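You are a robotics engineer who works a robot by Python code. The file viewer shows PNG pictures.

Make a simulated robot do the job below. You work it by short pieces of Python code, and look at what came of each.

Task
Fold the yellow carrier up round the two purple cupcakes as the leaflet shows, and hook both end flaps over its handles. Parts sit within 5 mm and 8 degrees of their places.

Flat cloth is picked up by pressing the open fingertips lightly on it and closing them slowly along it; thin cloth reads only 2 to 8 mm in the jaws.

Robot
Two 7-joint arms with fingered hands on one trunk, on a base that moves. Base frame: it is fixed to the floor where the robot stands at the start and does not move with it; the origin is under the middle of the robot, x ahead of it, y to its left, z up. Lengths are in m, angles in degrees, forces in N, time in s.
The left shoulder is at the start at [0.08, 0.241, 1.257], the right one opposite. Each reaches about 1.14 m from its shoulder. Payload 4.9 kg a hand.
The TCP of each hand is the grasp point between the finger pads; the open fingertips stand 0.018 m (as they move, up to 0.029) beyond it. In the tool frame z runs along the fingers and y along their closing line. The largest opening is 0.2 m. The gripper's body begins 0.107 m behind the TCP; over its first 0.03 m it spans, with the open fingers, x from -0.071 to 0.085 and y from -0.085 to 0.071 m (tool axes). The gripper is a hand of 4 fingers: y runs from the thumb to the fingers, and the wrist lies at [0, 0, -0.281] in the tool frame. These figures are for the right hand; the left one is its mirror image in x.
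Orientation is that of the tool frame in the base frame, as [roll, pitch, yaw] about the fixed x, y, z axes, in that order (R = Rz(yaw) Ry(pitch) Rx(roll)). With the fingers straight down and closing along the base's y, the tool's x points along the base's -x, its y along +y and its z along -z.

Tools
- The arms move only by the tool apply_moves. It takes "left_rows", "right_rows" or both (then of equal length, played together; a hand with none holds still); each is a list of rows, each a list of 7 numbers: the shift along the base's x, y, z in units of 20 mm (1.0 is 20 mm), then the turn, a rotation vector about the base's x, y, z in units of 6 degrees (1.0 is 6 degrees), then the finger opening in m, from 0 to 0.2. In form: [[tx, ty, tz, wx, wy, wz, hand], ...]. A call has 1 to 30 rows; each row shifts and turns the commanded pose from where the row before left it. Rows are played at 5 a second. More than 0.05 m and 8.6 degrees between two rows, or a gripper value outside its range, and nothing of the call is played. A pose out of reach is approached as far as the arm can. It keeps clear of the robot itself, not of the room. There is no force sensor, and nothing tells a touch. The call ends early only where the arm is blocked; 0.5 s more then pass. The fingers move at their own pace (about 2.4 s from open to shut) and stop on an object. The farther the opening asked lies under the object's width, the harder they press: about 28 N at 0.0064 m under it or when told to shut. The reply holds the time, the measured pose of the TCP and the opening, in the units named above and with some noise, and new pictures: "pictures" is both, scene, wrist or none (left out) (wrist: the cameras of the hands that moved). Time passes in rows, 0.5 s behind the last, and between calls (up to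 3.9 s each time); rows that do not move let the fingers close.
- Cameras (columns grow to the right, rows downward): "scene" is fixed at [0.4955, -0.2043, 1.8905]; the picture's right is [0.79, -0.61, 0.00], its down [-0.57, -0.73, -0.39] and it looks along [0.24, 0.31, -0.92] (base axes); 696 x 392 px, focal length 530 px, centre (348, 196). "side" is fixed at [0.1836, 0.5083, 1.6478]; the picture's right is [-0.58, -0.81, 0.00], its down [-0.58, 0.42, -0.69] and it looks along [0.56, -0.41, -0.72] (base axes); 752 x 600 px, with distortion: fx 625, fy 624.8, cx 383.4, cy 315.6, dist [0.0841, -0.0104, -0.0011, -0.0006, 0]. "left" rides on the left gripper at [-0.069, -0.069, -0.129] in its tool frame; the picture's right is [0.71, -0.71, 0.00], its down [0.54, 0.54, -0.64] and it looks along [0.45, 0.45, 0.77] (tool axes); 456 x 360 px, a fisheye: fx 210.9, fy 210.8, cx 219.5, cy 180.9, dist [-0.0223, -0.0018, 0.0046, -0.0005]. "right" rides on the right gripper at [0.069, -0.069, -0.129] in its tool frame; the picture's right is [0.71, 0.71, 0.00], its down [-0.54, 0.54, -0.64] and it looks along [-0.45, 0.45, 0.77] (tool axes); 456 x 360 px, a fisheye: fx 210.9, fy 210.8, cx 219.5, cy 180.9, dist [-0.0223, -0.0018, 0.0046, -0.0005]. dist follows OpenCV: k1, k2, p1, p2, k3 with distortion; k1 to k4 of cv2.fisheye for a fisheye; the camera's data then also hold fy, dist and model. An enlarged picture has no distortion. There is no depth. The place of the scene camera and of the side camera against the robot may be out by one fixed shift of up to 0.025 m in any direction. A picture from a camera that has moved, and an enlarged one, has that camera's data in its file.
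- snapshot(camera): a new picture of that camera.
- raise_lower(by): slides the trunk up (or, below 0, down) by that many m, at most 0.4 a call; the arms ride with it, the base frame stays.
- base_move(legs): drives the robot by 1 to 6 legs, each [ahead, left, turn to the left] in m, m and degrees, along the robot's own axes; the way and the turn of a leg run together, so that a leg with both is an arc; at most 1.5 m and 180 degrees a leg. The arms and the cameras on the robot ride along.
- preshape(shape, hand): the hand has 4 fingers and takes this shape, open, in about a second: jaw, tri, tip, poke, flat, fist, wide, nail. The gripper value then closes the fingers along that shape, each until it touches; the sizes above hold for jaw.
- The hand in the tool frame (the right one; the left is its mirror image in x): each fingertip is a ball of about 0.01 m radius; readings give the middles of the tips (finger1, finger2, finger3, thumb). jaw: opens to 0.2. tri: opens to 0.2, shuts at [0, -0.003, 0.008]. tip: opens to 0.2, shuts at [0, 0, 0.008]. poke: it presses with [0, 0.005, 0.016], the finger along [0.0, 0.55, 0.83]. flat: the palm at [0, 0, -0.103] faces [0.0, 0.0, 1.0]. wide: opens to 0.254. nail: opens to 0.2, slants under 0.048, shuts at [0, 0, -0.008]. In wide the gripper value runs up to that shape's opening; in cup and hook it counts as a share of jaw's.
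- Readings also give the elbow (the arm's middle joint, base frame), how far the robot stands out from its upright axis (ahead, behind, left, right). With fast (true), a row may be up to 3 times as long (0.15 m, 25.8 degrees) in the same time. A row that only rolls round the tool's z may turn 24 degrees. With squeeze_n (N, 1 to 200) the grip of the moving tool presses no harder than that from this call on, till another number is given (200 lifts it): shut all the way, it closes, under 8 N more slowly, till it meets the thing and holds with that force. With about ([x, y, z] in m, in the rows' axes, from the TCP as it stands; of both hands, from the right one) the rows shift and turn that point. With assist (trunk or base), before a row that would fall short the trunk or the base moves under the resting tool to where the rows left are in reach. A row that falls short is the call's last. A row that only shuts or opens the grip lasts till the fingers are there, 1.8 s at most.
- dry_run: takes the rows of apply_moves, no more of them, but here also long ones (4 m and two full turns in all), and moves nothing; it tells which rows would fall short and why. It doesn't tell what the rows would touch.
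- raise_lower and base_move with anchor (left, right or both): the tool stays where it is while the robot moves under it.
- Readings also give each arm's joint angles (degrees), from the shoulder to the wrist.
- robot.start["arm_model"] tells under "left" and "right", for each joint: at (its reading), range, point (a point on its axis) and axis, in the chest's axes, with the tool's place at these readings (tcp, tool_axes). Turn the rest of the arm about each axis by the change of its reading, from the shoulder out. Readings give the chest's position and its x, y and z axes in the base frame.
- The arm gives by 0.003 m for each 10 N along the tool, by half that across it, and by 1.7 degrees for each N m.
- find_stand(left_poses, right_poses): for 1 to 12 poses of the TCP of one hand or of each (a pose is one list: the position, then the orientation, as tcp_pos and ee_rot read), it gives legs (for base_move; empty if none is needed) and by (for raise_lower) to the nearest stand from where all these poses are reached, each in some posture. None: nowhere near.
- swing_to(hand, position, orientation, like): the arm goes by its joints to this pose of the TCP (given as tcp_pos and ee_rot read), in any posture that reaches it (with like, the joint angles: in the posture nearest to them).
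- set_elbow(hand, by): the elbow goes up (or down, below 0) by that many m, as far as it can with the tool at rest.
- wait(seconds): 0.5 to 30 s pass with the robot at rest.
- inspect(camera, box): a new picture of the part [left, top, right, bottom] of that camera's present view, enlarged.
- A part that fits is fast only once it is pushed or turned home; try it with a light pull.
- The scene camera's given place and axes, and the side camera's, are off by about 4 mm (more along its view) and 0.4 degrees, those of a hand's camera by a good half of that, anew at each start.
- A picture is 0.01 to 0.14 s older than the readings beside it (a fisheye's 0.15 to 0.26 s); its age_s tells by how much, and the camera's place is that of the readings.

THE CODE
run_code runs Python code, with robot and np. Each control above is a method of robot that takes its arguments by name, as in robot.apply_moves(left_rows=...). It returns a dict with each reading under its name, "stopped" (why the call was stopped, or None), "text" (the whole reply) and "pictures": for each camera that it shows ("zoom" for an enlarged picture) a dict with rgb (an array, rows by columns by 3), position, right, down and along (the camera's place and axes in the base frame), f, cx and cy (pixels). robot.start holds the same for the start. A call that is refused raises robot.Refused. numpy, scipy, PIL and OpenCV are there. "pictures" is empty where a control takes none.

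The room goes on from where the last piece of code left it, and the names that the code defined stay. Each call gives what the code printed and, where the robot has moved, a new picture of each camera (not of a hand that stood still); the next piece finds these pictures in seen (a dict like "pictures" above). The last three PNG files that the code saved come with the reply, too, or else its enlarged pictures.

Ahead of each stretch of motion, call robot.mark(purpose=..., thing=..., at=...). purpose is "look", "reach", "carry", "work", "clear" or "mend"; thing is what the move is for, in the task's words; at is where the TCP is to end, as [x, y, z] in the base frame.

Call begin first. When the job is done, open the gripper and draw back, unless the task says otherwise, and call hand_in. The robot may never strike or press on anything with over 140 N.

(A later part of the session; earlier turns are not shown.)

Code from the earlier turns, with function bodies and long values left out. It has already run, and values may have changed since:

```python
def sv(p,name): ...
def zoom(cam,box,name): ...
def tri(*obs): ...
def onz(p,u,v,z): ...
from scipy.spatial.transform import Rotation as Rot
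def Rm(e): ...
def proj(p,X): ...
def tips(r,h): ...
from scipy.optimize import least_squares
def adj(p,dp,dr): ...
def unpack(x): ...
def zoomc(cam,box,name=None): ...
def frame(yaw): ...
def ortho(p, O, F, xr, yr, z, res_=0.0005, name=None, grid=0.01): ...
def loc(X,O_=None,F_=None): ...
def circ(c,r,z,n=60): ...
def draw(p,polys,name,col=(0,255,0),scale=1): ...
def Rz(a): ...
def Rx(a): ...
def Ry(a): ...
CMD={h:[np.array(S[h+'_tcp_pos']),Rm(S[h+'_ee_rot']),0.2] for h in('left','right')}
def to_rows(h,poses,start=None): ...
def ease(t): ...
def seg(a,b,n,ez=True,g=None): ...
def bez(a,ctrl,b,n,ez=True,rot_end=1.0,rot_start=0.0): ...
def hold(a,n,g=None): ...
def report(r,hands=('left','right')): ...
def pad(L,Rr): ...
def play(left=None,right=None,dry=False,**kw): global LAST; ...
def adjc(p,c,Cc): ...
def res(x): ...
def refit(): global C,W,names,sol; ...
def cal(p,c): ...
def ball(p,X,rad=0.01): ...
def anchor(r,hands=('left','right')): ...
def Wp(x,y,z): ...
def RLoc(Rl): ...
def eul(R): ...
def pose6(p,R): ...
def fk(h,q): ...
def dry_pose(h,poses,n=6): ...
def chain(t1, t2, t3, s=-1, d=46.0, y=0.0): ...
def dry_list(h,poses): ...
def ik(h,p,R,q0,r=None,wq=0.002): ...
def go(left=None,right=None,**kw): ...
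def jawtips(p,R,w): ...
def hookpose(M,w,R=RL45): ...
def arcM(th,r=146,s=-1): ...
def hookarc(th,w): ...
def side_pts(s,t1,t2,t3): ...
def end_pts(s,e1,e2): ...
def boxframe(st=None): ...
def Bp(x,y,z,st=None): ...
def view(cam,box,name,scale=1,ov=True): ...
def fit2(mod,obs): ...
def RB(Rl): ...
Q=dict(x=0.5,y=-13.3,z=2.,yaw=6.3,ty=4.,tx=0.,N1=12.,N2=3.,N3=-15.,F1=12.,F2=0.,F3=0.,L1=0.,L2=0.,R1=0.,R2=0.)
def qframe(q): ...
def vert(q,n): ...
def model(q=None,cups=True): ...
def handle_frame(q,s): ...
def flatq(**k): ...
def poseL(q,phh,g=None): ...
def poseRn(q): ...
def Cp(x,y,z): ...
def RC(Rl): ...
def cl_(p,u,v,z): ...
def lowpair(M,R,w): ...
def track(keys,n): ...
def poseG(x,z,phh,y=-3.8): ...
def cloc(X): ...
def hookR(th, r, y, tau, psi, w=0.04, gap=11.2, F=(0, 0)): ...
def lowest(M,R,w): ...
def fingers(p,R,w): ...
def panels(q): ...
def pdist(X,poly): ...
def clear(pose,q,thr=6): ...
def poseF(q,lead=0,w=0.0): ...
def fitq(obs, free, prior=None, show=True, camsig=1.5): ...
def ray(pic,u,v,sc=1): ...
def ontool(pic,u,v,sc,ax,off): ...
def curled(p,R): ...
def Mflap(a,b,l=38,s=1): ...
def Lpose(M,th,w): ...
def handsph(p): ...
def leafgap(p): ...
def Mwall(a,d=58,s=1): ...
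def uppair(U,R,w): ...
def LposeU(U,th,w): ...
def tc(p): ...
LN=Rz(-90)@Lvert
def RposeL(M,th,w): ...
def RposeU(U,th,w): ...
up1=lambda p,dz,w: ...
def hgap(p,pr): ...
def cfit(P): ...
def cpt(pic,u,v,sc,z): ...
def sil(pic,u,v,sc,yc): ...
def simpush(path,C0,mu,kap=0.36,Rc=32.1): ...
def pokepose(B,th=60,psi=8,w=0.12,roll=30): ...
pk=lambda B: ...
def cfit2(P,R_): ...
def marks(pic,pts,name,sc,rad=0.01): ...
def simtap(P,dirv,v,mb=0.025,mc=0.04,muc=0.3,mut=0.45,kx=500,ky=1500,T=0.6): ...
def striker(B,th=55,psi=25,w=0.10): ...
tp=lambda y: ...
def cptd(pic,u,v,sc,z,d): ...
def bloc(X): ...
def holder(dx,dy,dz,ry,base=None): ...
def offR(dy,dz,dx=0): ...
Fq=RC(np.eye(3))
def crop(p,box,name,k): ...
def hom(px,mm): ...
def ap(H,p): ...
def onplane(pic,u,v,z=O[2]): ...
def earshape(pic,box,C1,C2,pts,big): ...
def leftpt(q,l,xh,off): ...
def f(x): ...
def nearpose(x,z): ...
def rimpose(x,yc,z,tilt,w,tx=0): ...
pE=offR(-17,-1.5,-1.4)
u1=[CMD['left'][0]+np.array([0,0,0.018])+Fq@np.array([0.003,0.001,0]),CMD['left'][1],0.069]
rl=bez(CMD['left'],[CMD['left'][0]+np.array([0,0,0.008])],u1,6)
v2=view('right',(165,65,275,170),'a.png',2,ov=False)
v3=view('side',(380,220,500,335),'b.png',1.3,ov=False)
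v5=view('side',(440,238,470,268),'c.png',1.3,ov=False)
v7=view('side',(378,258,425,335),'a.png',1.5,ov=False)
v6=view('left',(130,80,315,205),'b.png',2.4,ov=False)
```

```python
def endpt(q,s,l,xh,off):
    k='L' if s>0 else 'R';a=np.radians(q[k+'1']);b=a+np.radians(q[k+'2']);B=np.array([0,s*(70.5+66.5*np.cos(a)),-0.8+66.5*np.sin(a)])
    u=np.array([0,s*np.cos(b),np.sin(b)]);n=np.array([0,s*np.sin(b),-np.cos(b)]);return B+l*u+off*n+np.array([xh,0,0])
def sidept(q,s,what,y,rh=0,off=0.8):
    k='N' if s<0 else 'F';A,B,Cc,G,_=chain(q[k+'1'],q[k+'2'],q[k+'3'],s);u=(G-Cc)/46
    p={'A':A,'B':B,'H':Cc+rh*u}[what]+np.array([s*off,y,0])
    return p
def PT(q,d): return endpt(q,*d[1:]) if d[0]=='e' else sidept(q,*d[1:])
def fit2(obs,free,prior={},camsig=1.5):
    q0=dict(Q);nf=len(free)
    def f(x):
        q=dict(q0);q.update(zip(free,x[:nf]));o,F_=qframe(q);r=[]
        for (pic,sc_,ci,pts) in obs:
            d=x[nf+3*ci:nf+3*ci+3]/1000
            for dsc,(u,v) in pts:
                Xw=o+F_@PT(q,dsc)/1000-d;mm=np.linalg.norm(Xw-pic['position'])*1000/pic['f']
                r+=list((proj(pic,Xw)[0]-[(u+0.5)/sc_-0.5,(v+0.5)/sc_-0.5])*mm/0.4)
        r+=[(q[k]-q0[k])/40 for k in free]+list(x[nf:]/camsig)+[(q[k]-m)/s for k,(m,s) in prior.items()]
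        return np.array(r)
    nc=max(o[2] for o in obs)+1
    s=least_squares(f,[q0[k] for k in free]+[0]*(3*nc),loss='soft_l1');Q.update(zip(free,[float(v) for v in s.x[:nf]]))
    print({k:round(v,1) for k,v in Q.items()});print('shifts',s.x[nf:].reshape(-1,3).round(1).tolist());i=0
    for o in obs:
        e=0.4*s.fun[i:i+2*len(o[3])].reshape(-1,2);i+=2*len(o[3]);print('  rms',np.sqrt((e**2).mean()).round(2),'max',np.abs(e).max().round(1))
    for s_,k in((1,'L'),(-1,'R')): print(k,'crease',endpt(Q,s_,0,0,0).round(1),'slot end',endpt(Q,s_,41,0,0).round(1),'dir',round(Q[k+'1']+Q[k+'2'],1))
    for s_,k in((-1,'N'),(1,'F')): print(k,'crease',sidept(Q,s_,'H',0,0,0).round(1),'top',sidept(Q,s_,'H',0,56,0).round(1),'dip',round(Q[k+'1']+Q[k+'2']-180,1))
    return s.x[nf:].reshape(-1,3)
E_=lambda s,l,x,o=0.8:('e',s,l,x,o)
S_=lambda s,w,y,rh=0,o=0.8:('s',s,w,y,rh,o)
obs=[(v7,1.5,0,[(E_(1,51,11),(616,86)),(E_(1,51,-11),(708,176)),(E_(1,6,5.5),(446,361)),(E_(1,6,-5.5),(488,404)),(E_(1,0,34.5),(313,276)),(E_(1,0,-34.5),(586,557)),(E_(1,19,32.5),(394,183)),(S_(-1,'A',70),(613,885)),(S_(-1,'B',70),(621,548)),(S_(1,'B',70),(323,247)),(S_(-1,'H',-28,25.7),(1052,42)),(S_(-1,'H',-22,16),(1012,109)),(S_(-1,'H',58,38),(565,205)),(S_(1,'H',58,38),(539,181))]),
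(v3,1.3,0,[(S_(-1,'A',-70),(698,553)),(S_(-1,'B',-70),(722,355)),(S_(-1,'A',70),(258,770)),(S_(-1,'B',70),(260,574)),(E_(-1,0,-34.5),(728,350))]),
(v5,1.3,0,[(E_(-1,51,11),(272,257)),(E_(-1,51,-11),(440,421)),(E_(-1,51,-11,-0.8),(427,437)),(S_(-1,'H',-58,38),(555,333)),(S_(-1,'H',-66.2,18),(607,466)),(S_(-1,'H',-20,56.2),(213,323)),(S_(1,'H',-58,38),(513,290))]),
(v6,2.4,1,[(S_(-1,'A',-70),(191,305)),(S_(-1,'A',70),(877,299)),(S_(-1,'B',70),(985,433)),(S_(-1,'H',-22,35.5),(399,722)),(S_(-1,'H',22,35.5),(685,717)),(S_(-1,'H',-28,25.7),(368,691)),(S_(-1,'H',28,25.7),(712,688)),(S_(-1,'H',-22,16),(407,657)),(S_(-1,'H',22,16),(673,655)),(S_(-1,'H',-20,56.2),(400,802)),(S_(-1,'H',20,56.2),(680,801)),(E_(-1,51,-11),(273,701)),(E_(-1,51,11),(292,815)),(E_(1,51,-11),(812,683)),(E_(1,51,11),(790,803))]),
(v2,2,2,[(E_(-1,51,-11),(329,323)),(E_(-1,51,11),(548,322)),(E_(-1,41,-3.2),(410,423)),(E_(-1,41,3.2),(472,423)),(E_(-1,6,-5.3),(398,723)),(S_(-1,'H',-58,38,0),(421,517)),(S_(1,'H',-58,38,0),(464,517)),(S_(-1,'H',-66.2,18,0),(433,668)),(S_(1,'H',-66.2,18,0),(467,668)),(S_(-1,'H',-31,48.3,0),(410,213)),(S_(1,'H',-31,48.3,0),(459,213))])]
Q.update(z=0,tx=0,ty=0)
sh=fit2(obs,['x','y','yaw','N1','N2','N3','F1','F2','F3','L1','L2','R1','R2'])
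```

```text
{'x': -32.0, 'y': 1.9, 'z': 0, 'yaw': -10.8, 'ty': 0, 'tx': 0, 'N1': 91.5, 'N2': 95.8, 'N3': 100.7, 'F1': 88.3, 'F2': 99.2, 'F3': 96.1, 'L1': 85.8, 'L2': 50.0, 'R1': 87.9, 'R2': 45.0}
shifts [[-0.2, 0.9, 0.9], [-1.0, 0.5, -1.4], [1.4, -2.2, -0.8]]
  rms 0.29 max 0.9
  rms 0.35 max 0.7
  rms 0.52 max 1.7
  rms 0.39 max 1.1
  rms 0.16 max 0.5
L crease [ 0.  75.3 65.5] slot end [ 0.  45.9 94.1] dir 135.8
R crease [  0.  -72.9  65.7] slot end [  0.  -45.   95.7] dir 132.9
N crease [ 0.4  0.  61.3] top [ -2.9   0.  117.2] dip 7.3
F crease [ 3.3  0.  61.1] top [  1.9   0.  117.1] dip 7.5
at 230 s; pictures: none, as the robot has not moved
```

```python
Fq=RC(np.eye(3));ey=Fq[:,1];ex=Fq[:,0]
print('left tips',[cloc(t).round(1) for t in jawtips(*CMD['left'])]);print('right tips',[cloc(t).round(1) for t in jawtips(*CMD['right'])])
def pinch(x,y,z,tx=0,w=0.0):
    R=RC(Rx(tx)@LN);return [Cp(x,y,z)-0.008*R[:,2],R,w]
print(np.degrees(Rot.from_matrix(pinch(0,0,107)[1]@CMD['left'][1].T).as_rotvec()))
for th in (38,42,46):
  for y in (-36,-40):
    p=RposeU([1.2,y,78],th,0.078)
    print(th,y,cloc(jawtips(*p)[1]).round(0),clear(p,Q,7),[hgap(pinch(0,yy,111,tx),p).round(0) for tx,yy in ((0,0),(-8,0),(-14,0))])
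```

```text
left tips [array([30.8, 31. , 94.8]), array([ 30.3, -32. ,  94.8]), array([-32.6, -31.5,  95.1]), array([-32.1,  31.5,  95.1])]
right tips [array([ 15.4, -78.9,  94.2]), array([ 15.1, -98.9,  70.4]), array([-16. , -98.4,  70.4]), array([-15.7, -78.4,  94.2])]
[-0.0755 -0.2957  0.4567]
38 -36 [ 36. -91.  35.] finger z 26 body z 97 f0.0-Fwall 2, f0.0-Froof 2, f3.0-Nwall 2, f3.0-Nroof 2, f3.3-Rflap 6 [np.float64(3.0), np.float64(18.0), np.float64(20.0)]
38 -40 [ 36. -95.  35.] finger z 26 body z 97 f0.0-Fwall 2, f0.0-Froof 2, f0.2-Rflap 5, f3.0-Nwall 2, f3.0-Nroof 2, f3.3-Rflap 3 [np.float64(6.0), np.float64(20.0), np.float64(22.0)]
42 -36 [ 36. -87.  32.] finger z 23 body z 85 f0.0-Fwall 2, f0.0-Froof 2, f0.3-Rflap 7, f1.0-Fwall 7, f1.0-Rend 5, f2.0-Nwall 7, f2.0-Rend 5, f3.0-Nwall 2, f3.0-Nroof 2, f3.3-Rflap 5 [np.float64(12.0), np.float64(19.0), np.float64(21.0)]
42 -40 [ 36. -91.  32.] finger z 23 body z 85 f0.0-Fwall 2, f0.0-Froof 2, f0.2-Rflap 5, f3.0-Nwall 2, f3.0-Nroof 2, f3.3-Rflap 3 [np.float64(15.0), np.float64(22.0), np.float64(24.0)]
46 -36 [ 36. -84.  28.] finger z 19 body z 74 f0.0-Fwall 2, f0.0-Froof 2, f0.3-Rflap 7, f1.0-Fwall 3, f1.0-Rend 2, f2.0-Nwall 3, f2.0-Rend 2, f3.0-Nwall 2, f3.0-Nroof 2, f3.3-Rflap 5 [np.float64(18.0), np.float64(21.0), np.float64(23.0)]
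46 -40 [ 36. -88.  28.] finger z 19 body z 74 f0.0-Fwall 2, f0.0-Froof 2, f0.3-Rflap 4, f1.0-Rend 6, f2.0-Rend 6, f3.0-Nwall 2, f3.0-Nroof 2, f3.3-Rflap 2 [np.float64(21.0), np.float64(23.0), np.float64(26.0)]
at 230 s; pictures: none, as the robot has not moved
```

```python
def pinch(x,y,z,w=0.0):
    R=RC(Rz(0.6)@LN);return [Cp(x,y,z)-0.008*R[:,2],R,w]
pl=pinch(-0.6,-1,108.5)
rl=seg(CMD['left'],[pl[0],pl[1],0.069],3)
rl[1][2]=0.0;rl[2][2]=0.0
p0=[CMD['right'][0],CMD['right'][1],0.078];U0=cloc(jawtips(*p0)[[0,3]].mean(0));print(U0)
keys=[(U0[1],U0[2],50),(-58,111,47),(-46,109,43.5),(-39,99,42),(-38,84,42)]
tr=track(keys,11)
rr=hold(p0,2)+[RposeU([1.2,k[0],k[1]],k[2],0.078) for k in tr]
rl+=hold(pl,len(rr)-len(rl))
for i,(a,b) in enumerate(zip(rl,rr)):
    wl=max(0.005,0.069-0.0166*max(0,i-1));wr=min(0.078,0.024+0.0166*(i+1))
    print(i,cloc(jawtips(b[0],b[1],wr)[0]).round(0),cloc(jawtips(b[0],b[1],wr)[1]).round(0),clear([b[0],b[1],wr],Q,6),'| hgap',hgap([a[0],a[1],wl],[b[0],b[1],wr]).round(0))
_=play(left=rl,right=rr,dry=True)
```

```text
[  0.0072 -66.4107 108.8252]
0 [ 21. -75.  99.] [  21. -103.   66.] finger z 57 body z 93  | hgap 18.0
1 [ 27. -72. 103.] [  27. -107.   61.] finger z 52 body z 93  | hgap 13.0
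2 [ 34. -64. 109.] [  34. -108.   59.] finger z 50 body z 97  | hgap 9.0
3 [ 36. -60. 111.] [  36. -107.   60.] finger z 51 body z 102  | hgap 8.0
4 [ 36. -56. 111.] [  36. -104.   61.] finger z 52 body z 106  | hgap 9.0
5 [ 36. -51. 110.] [  36. -100.   61.] finger z 52 body z 110  | hgap 8.0
6 [ 36. -46. 109.] [ 36. -96.  61.] finger z 52 body z 112  | hgap 4.0
7 [ 36. -42. 105.] [ 36. -93.  58.] finger z 49 body z 111 f3.0-Rflap 5 | hgap 2.0
8 [ 36. -39.  99.] [ 36. -91.  53.] finger z 44 body z 107 f0.0-Rflap 5, f3.0-Rflap 3 | hgap 3.0
9 [ 36. -39.  95.] [ 36. -90.  48.] finger z 39 body z 102 f0.0-Rflap 5, f3.0-Rflap 3 | hgap 5.0
10 [ 36. -38.  91.] [ 36. -90.  44.] finger z 35 body z 98 f0.0-Rflap 5, f3.0-Rflap 3 | hgap 6.0
11 [ 36. -38.  87.] [ 36. -90.  41.] finger z 32 body z 94 f0.1-Rflap 5, f3.1-Rflap 3 | hgap 9.0
12 [ 36. -38.  84.] [ 36. -89.  38.] finger z 29 body z 91 f0.2-Rflap 6, f3.2-Rflap 4 | hgap 10.0
left_rows 13 max step 0.0065 m 0.5 deg
right_rows 13 max step 0.0061 m 1.5 deg
every row is in reach
left fingertips at the last pose, as now bent (base frame): [[0.733, -0.052, 0.967], [0.795, -0.054, 0.967], [0.798, 0.008, 0.967], [0.735, 0.01, 0.967]]
right fingertips at the last pose, as now bent (base frame): [[0.78, -0.072, 0.933], [0.778, -0.095, 0.913], [0.747, -0.094, 0.912], [0.748, -0.07, 0.933]]
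at 230 s; pictures: scene, side
```

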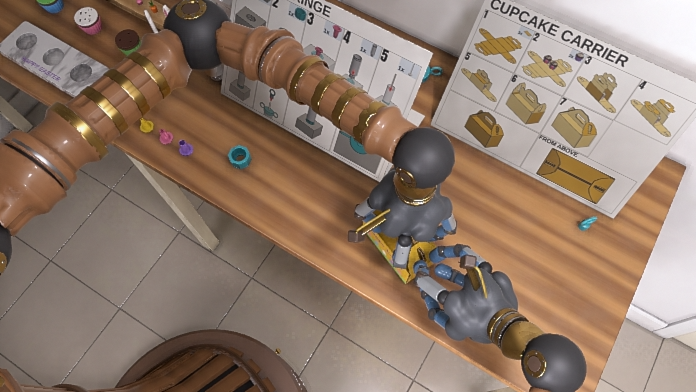

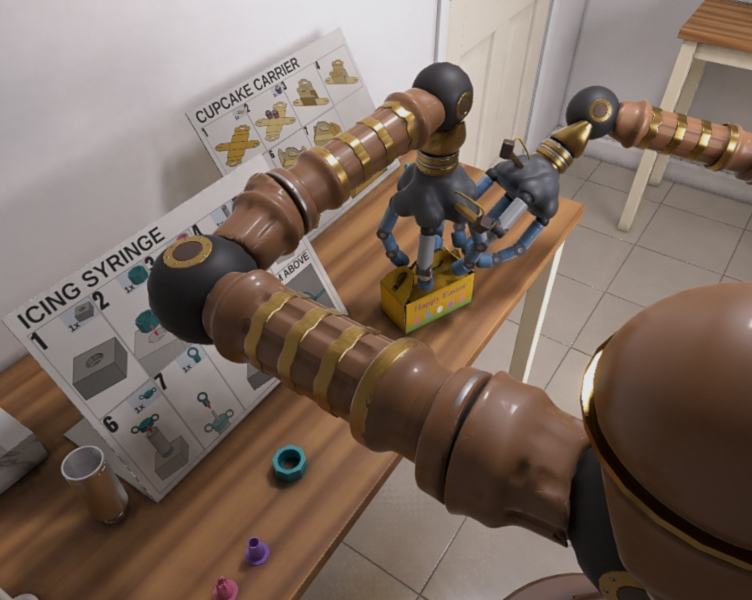

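```python
def pinch(x,y,z,w=0.0):
    R=RC(Rz(0.6)@Rx(-8)@LN);return [Cp(x,y,z)-0.008*R[:,2],R,w]
pl=pinch(-0.6,-1,108.5)
rl=seg(CMD['left'],[pl[0],pl[1],0.069],4)
for k in (2,3): rl[k][2]=0.0
keys=[(U0[1],U0[2],50),(-58,108,47.5),(-47,106,44),(-39.5,97,42),(-38,83,42)]
tr=track(keys,10)
rr=hold(CMD['right'],1)+hold(p0,3)+[RposeU([0.9,k[0],k[1]],k[2],0.078) for k in tr]
rl+=hold(pl,len(rr)-len(rl))
gm=99
for i,(a,b) in enumerate(zip(rl,rr)):
    wl=max(0.005,0.069-0.0166*max(0,i-2));wr=min(0.078,0.024+0.0166*i)
    g=hgap([a[0],a[1],wl],[b[0],b[1],wr]);gm=min(gm,g);print(i,clear([b[0],b[1],wr],Q,5),'|',clear([a[0],a[1],wl],Q,4)[28:],'| hgap',g.round(0))
assert gm>5
robot.mark(purpose='reach',thing='handles and rims of the yellow carrier (to seat both hooks)',at=[float(v) for v in pl[0]])
r=go(left=rl,right=rr,squeeze_n=14)
v2=view('right',(120,30,320,230),'a.png',2,ov=False)
v3=view('side',(380,220,500,335),'b.png',1.3,ov=False)
va=view('left',(110,60,330,200),'c.png',2,ov=False)
```

```text
0 finger z 61 body z 93  |  | hgap 22.0
1 finger z 57 body z 93  |  | hgap 20.0
2 finger z 52 body z 93  |  | hgap 15.0
3 finger z 48 body z 93  |  | hgap 16.0
4 finger z 47 body z 95  |  | hgap 16.0
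5 finger z 48 body z 98  | Fhand 0, f1.0-Fhand 0, f2.0-Nhand 1, f3.0-Nhand 1 | hgap 17.0
6 finger z 48 body z 102  | Nhand -0, f0.0-Fhand -5, f1.0-Nhand -0, f1.0-Fhand -5, f2.0-Nhand -4, f2.0-Fhand 1, f3.0-Nhand -4, f3.0-Fhand 1 | hgap 17.0
7 finger z 49 body z 106  | Nhand -0, f0.0-Fhand -5, f1.0-Nhand -0, f1.0-Fhand -5, f2.0-Nhand -4, f2.0-Fhand 1, f3.0-Nhand -4, f3.0-Fhand 1 | hgap 13.0
8 finger z 48 body z 108 f3.0-Rflap 5 | Nhand -0, f0.0-Fhand -5, f1.0-Nhand -0, f1.0-Fhand -5, f2.0-Nhand -4, f2.0-Fhand 1, f3.0-Nhand -4, f3.0-Fhand 1 | hgap 10.0
9 finger z 44 body z 106 f0.0-Rflap 5, f3.0-Rflap 3 | Nhand -0, f0.0-Fhand -5, f1.0-Nhand -0, f1.0-Fhand -5, f2.0-Nhand -4, f2.0-Fhand 1, f3.0-Nhand -4, f3.0-Fhand 1 | hgap 9.0
10 finger z 39 body z 102 f0.0-Rflap 4, f3.0-Rflap 3 | Nhand -0, f0.0-Fhand -5, f1.0-Nhand -0, f1.0-Fhand -5, f2.0-Nhand -4, f2.0-Fhand 1, f3.0-Nhand -4, f3.0-Fhand 1 | hgap 10.0
11 finger z 34 body z 97 f0.0-Rflap 5, f3.1-Rflap 3 | Nhand -0, f0.0-Fhand -5, f1.0-Nhand -0, f1.0-Fhand -5, f2.0-Nhand -4, f2.0-Fhand 1, f3.0-Nhand -4, f3.0-Fhand 1 | hgap 12.0
12 finger z 31 body z 93 f3.1-Rflap 4 | Nhand -0, f0.0-Fhand -5, f1.0-Nhand -0, f1.0-Fhand -5, f2.0-Nhand -4, f2.0-Fhand 1, f3.0-Nhand -4, f3.0-Fhand 1 | hgap 14.0
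13 finger z 28 body z 90 f3.2-Rflap 4 | Nhand -0, f0.0-Fhand -5, f1.0-Nhand -0, f1.0-Fhand -5, f2.0-Nhand -4, f2.0-Fhand 1, f3.0-Nhand -4, f3.0-Fhand 1 | hgap 15.0
t 232.9 stopped None
left [ 0.7661 -0.0209  0.9748] [174.3, 5.7, 42.8] err mm [ 1.  -0.4 -2.7] deg [-0.1  0.   0. ] w 0.0057 jaw
   tips [[-0.0144, 0.0003, 0.0092], [0.0006, 0.0147, 0.0088], [0.0149, 0.0007, 0.0084], [0.0001, -0.0126, 0.0091]] q [27.3, 80.9, -82.3, 105.8, 85.1, -91.9, 30.5]
right [ 0.7639 -0.0897  0.9284] [-147.5, -28.1, 34.1] err mm [0.3 0.  1.6] deg [-0.1  0.1  0. ] w 0.0772 jaw
   tips [[0.049, -0.0005, 0.0089], [0.0003, 0.0486, 0.008], [-0.0487, -0.0006, 0.0068], [0.0004, -0.0489, 0.0075]] q [59.3, 67.8, -89.1, 113.1, 94.9, -65.2, 95.9]
at 233 s; pictures: scene, right, left, side, a.png, b.png, c.png
```

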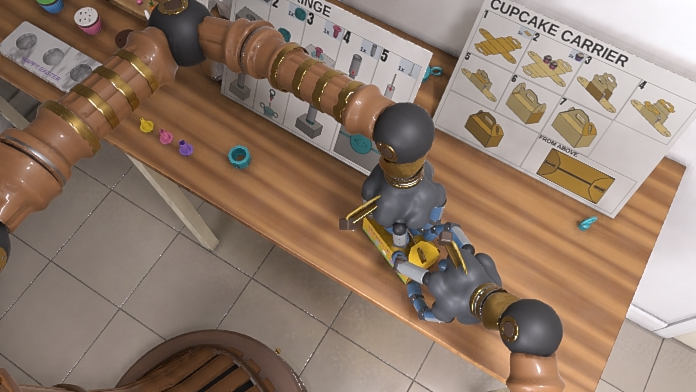

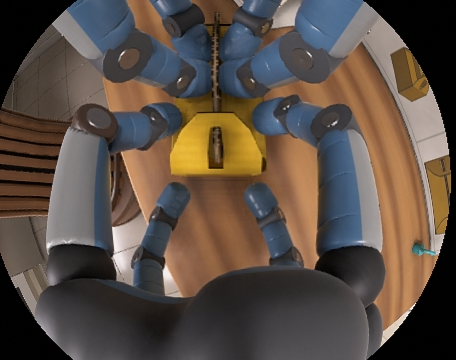

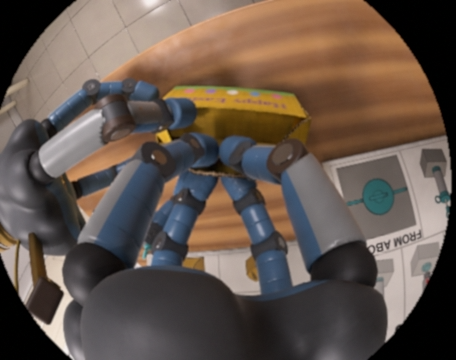

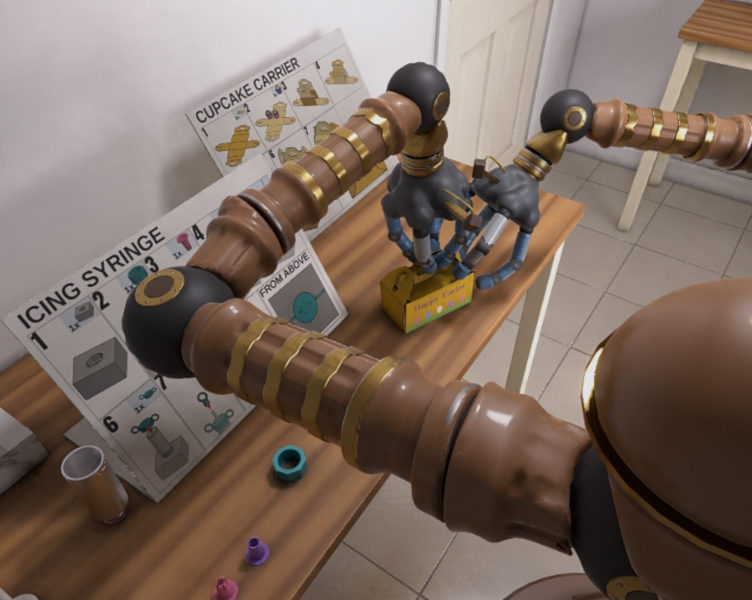

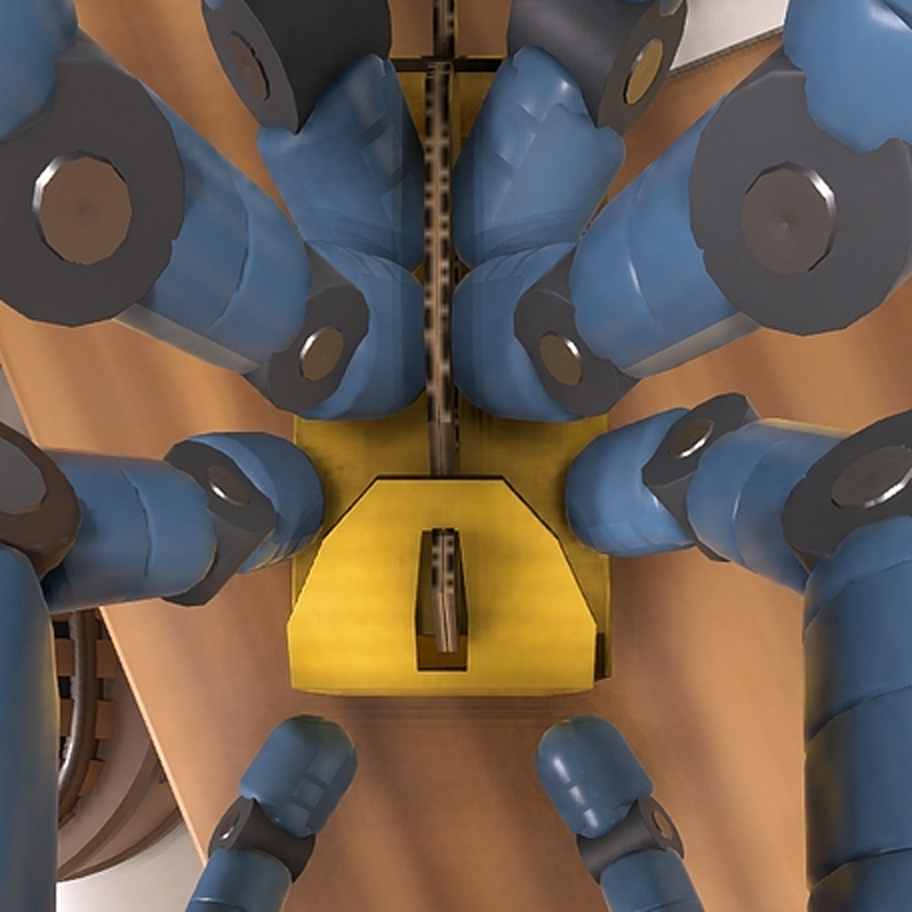

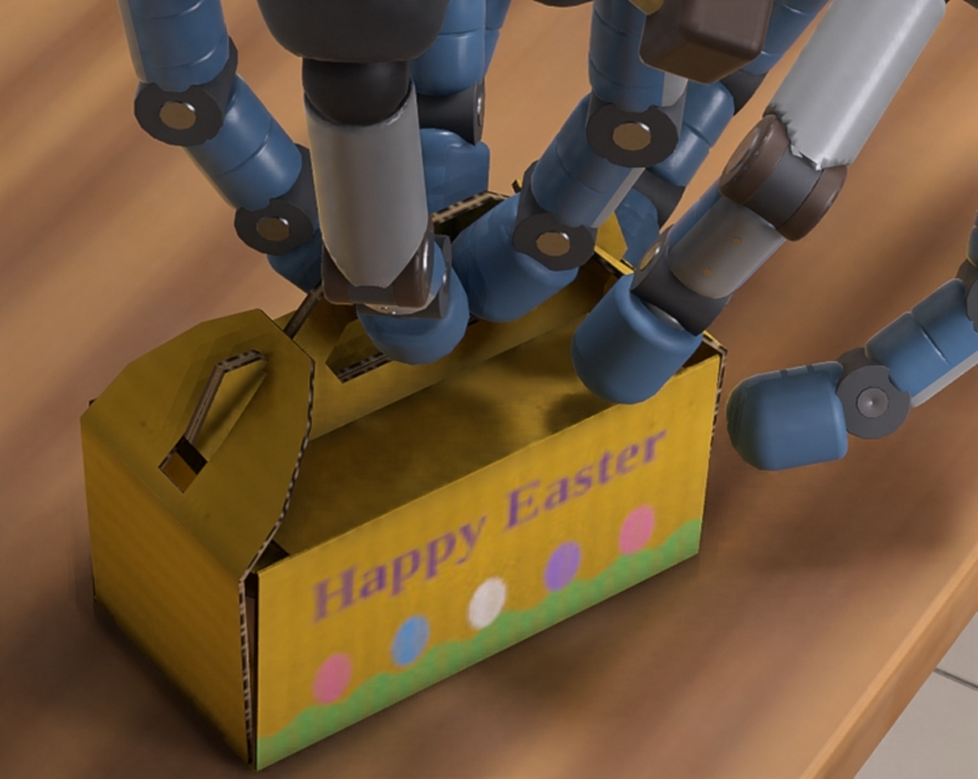

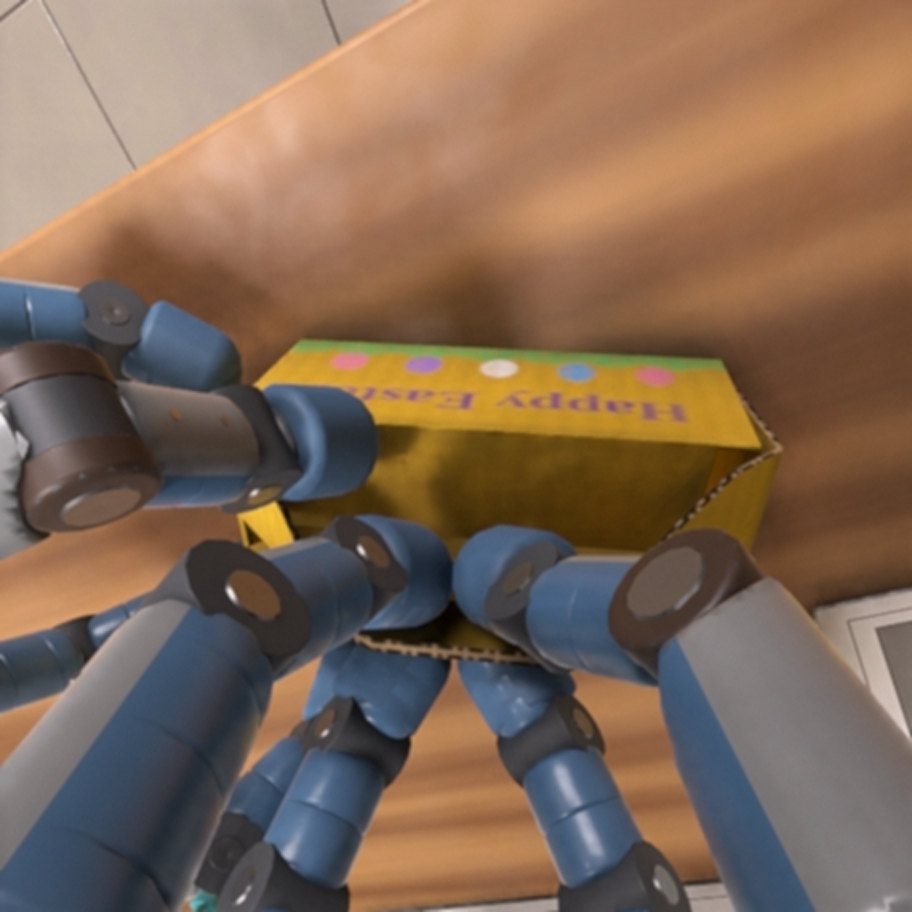

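```python
ra=RposeU([2.3,-38,82.5],42,0.074);rb=RposeU([2.3,-38,76.6],42,0.074)
rr=seg(CMD['right'],ra,2)+seg(ra,rb,3)
pu=[CMD['left'][0]+np.array([0,0,0.0058]),CMD['left'][1],0.0]
rl=hold(CMD['left'],5)+seg(CMD['left'],pu,6)
rr+=hold(rb,len(rl)-len(rr))
print(clear(rb,Q,4))
robot.mark(purpose='work',thing='handles of the yellow carrier (pull them up to seat both hooks)',at=[float(v) for v in pu[0]])
r=go(left=rl,right=rr)
v2=view('right',(160,70,280,190),'a.png',2,ov=False)
v3=view('side',(380,220,500,335),'b.png',1.3,ov=False)
v7=view('side',(378,258,425,335),'c.png',1.5,ov=False)
```

```text
finger z 23 body z 85 f0.0-Fwall 0, f0.0-Froof 0, f3.0-Nwall 1, f3.0-Nroof 0, f3.3-Rflap 2
t 235.6 stopped None
left [ 0.7645 -0.0209  0.9792] [174.3, 5.8, 42.7] err mm [-0.6 -0.4 -4.1] deg [-0.1  0.1 -0.1] w 0.0094 jaw
   tips [[-0.0111, -0.0016, 0.0069], [0.0011, 0.0129, 0.0073], [0.0123, -0.0005, 0.0064], [-0.0004, -0.0125, 0.0071]] q [27.1, 81.2, -82.0, 105.8, 85.4, -92.3, 30.6]
right [ 0.7651 -0.0877  0.9233] [-147.3, -28.3, 33.9] err mm [0.1 1.1 1.9] deg [ 0.2  0.1 -0.1] w 0.0761 jaw
   tips [[0.0477, -0.0005, 0.0079], [0.0, 0.0462, 0.0084], [-0.0455, 0.0004, 0.0077], [-0.0003, -0.0479, 0.0085]] q [59.1, 67.4, -89.3, 112.7, 94.6, -65.0, 95.7]
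at 236 s; pictures: scene, right, left, side, a.png, b.png, c.png
```

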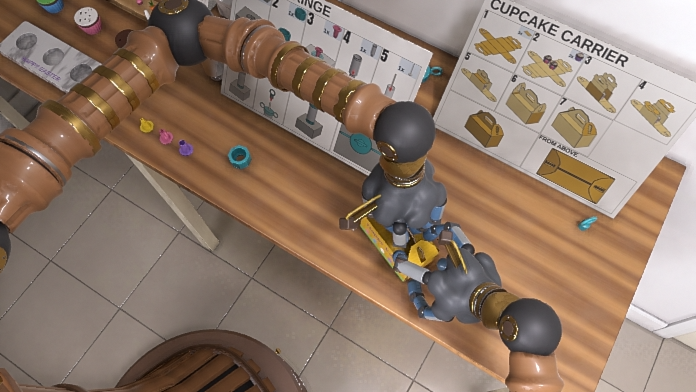

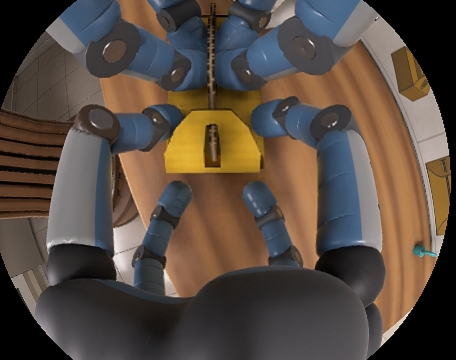

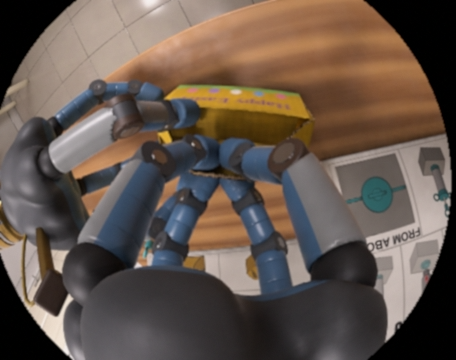

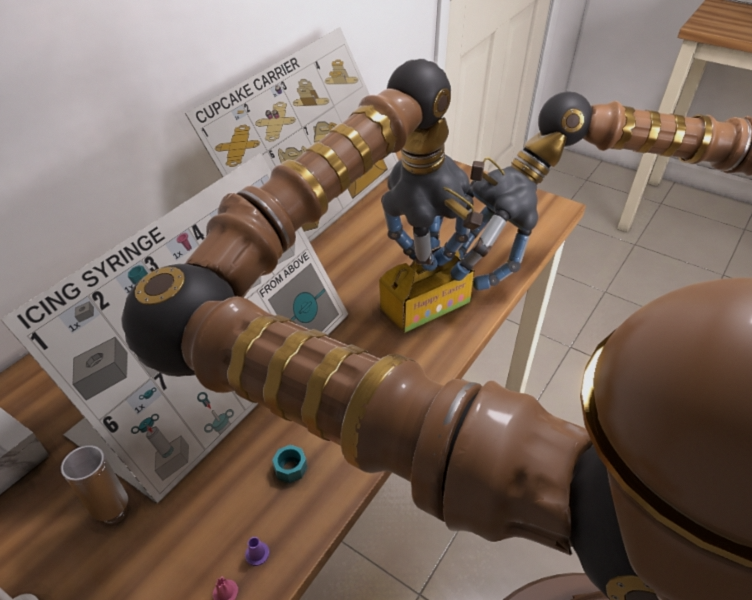

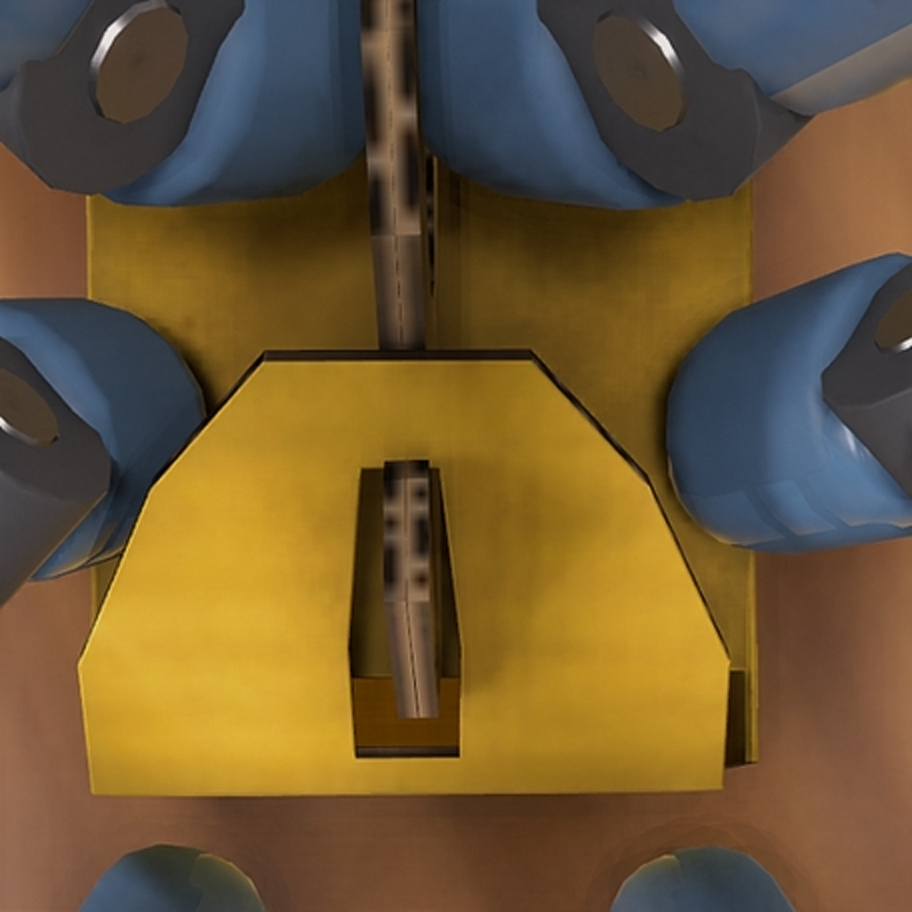

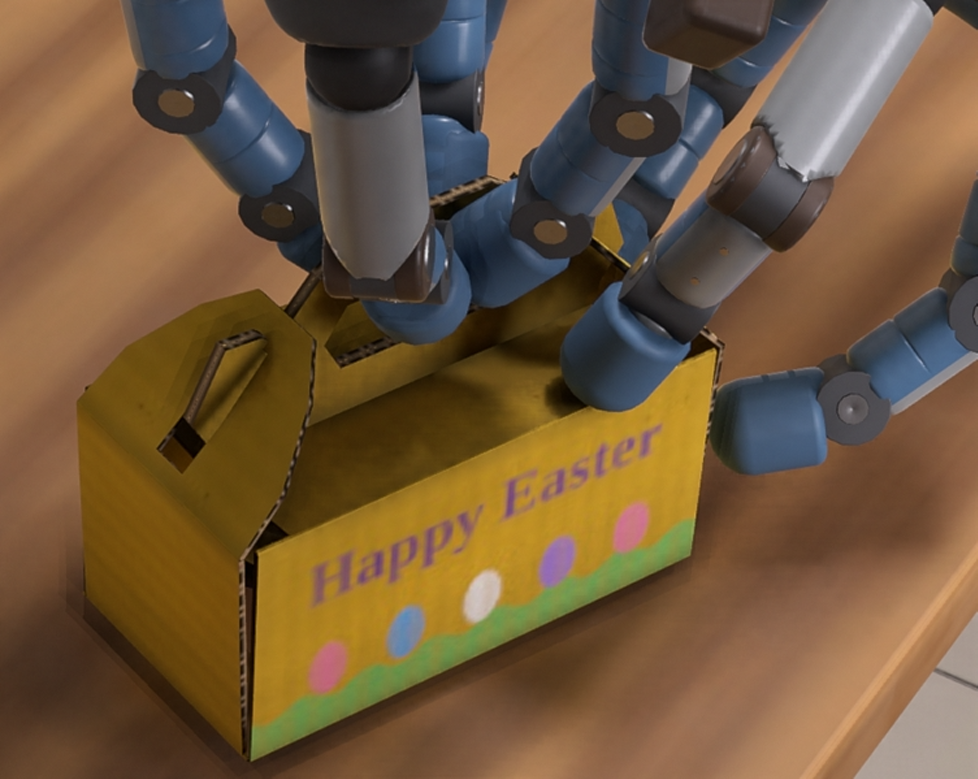

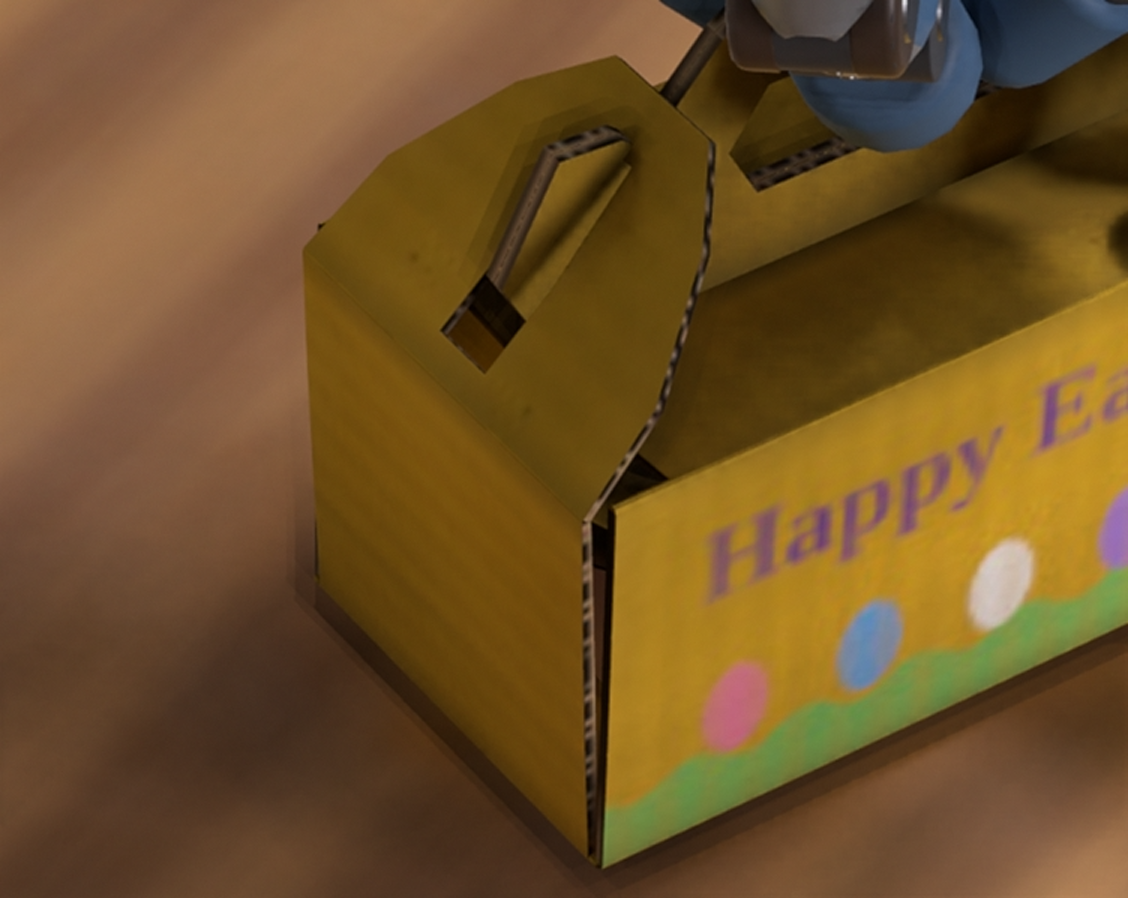

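```python
va=view('left',(110,60,330,200),'c.png',2,ov=False)
Qf=dict(Q)
obs=[(v7,1.5,0,[(E_(1,51,11),(616,57)),(E_(1,51,-11),(710,143)),(E_(1,6,5.5),(441,330)),(E_(1,6,-5.5),(484,373)),(E_(1,0,34.5),(303,249)),(E_(1,0,-34.5),(583,521)),(E_(1,19,32.5),(388,156)),(S_(-1,'A',70),(604,868)),(S_(-1,'B',70),(615,508)),(S_(1,'B',70),(319,226)),(S_(-1,'H',28,25.7),(729,154)),(S_(-1,'H',22,16),(758,191)),(S_(-1,'H',58,38),(558,163)),(S_(1,'H',58,38),(546,150))]),
(v3,1.3,0,[(S_(-1,'A',-70),(691,555)),(S_(-1,'B',-70),(717,349)),(S_(-1,'A',70),(251,761)),(S_(-1,'B',70),(257,551)),(E_(-1,0,-34.5),(724,345))]),
(v2,2,1,[(E_(-1,51,-11),(264,361)),(E_(-1,51,11),(532,360)),(E_(-1,41,-3.2),(360,468)),(E_(-1,41,3.2),(440,468)),(E_(-1,6,-5.3),(356,757)),(E_(-1,6,5.3),(459,756)),(E_(-1,0,-34.5),(92,794)),(E_(-1,0,34.5),(722,789)),(E_(-1,39,-22.3),(150,493)),(E_(-1,39,22.3),(651,488)),(S_(-1,'H',-58,38,0),(396,602)),(S_(1,'H',-58,38,0),(419,602)),(S_(-1,'H',-66.2,18,0),(409,717)),(S_(1,'H',-66.2,18,0),(429,717)),(S_(-1,'H',-31,48.3,0),(383,236)),(S_(1,'H',-31,48.3,0),(408,236)),(S_(1,'B',-70),(757,762))])]
sh=fit2(obs,['x','y','z','tx','ty','yaw','N1','N2','N3','F1','F2','F3','L1','L2','R1','R2'],camsig=0.8)
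for n in ['NA+','FA+','NA-','FA-']: print(n,cloc(vert(Q,n)).round(1))
print([cloc(t).round(1) for t in jawtips(*CMD['right'])],[cloc(t).round(1) for t in jawtips(*CMD['left'])])
```

```text
{'x': -34.7, 'y': 8.2, 'z': 6.4, 'yaw': -10.2, 'ty': 1.3, 'tx': 2.4, 'N1': 92.5, 'N2': 95.0, 'N3': 100.8, 'F1': 88.6, 'F2': 99.3, 'F3': 95.4, 'L1': 85.6, 'L2': 50.5, 'R1': 88.3, 'R2': 43.3}
shifts [[0.1, 0.7, 0.3], [-0.1, -0.7, -0.3]]
  rms 0.3 max 0.7
  rms 0.31 max 0.7
  rms 0.18 max 0.5
L crease [ 0.  75.6 65.5] slot end [ 0.  46.1 93.9] dir 136.1
R crease [  0.  -72.5  65.7] slot end [  0.  -45.3  96.3] dir 131.6
N crease [ 1.6  0.  61.1] top [ -1.7   0.  117. ] dip 7.5
F crease [ 3.   0.  60.9] top [  0.5   0.  116.8] dip 7.9
NA+ [-35.9  70.    9.4]
FA+ [36.  70.   7.8]
NA- [-36.1 -69.9   3.4]
FA- [ 35.9 -69.9   1.8]
[array([ 38.9, -44. ,  76.6]), array([ 38.4, -93.4,  32.1]), array([-28.1, -92.8,  32.1]), array([-27.6, -43.4,  76.6])] [array([ 10.2,   0.3, 113.3]), array([ 10.2, -13.7, 115.3]), array([ -4. , -13.7, 115.3]), array([ -4. ,   0.3, 113.3])]
at 236 s; pictures: c.png
```

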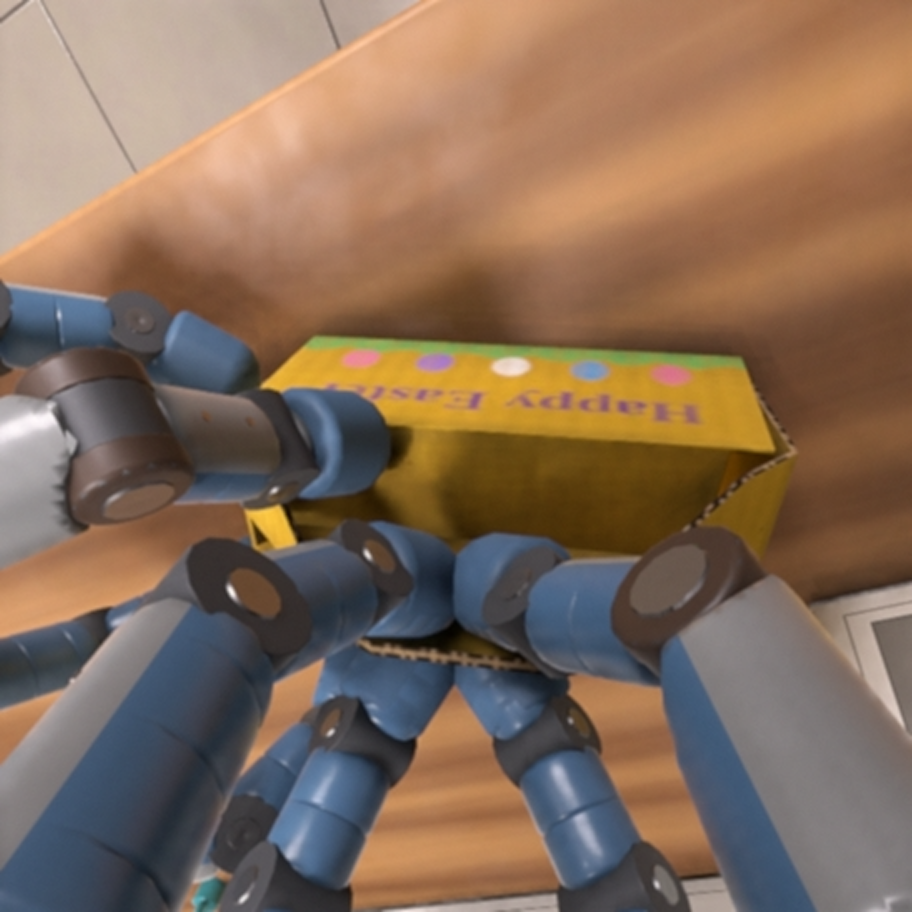

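```python
Qt=dict(Q);Q.update(Qf)
rc=[CMD['right'][0]+np.array([0,0,-0.0044]),CMD['right'][1],0.074]
r=go(right=seg(CMD['right'],rc,5))
v2=view('right',(160,70,280,190),'a.png',2,ov=False)
v3=view('side',(380,220,500,335),'b.png',1.3,ov=False)
v7=view('side',(378,258,425,335),'c.png',1.5,ov=False)
print('left err',((np.array(r['left_tcp_pos'])-CMD['left'][0])*1000).round(1))
```

```text
t 237.1 stopped None
right [ 0.765  -0.0879  0.9223] [-147.0, -28.6, 33.7] err mm [-0.   0.9  5.3] deg [ 0.6 -0.  -0.1] w 0.0754 jaw
   tips [[0.0475, -0.0011, 0.0078], [0.0, 0.041, 0.0055], [-0.0408, 0.0, 0.0064], [-0.0003, -0.0479, 0.0085]] q [59.4, 66.9, -89.5, 112.6, 94.5, -64.7, 95.2]
left err [-0.6 -0.1 -4.8]
at 237 s; pictures: scene, side, a.png, b.png, c.png
```

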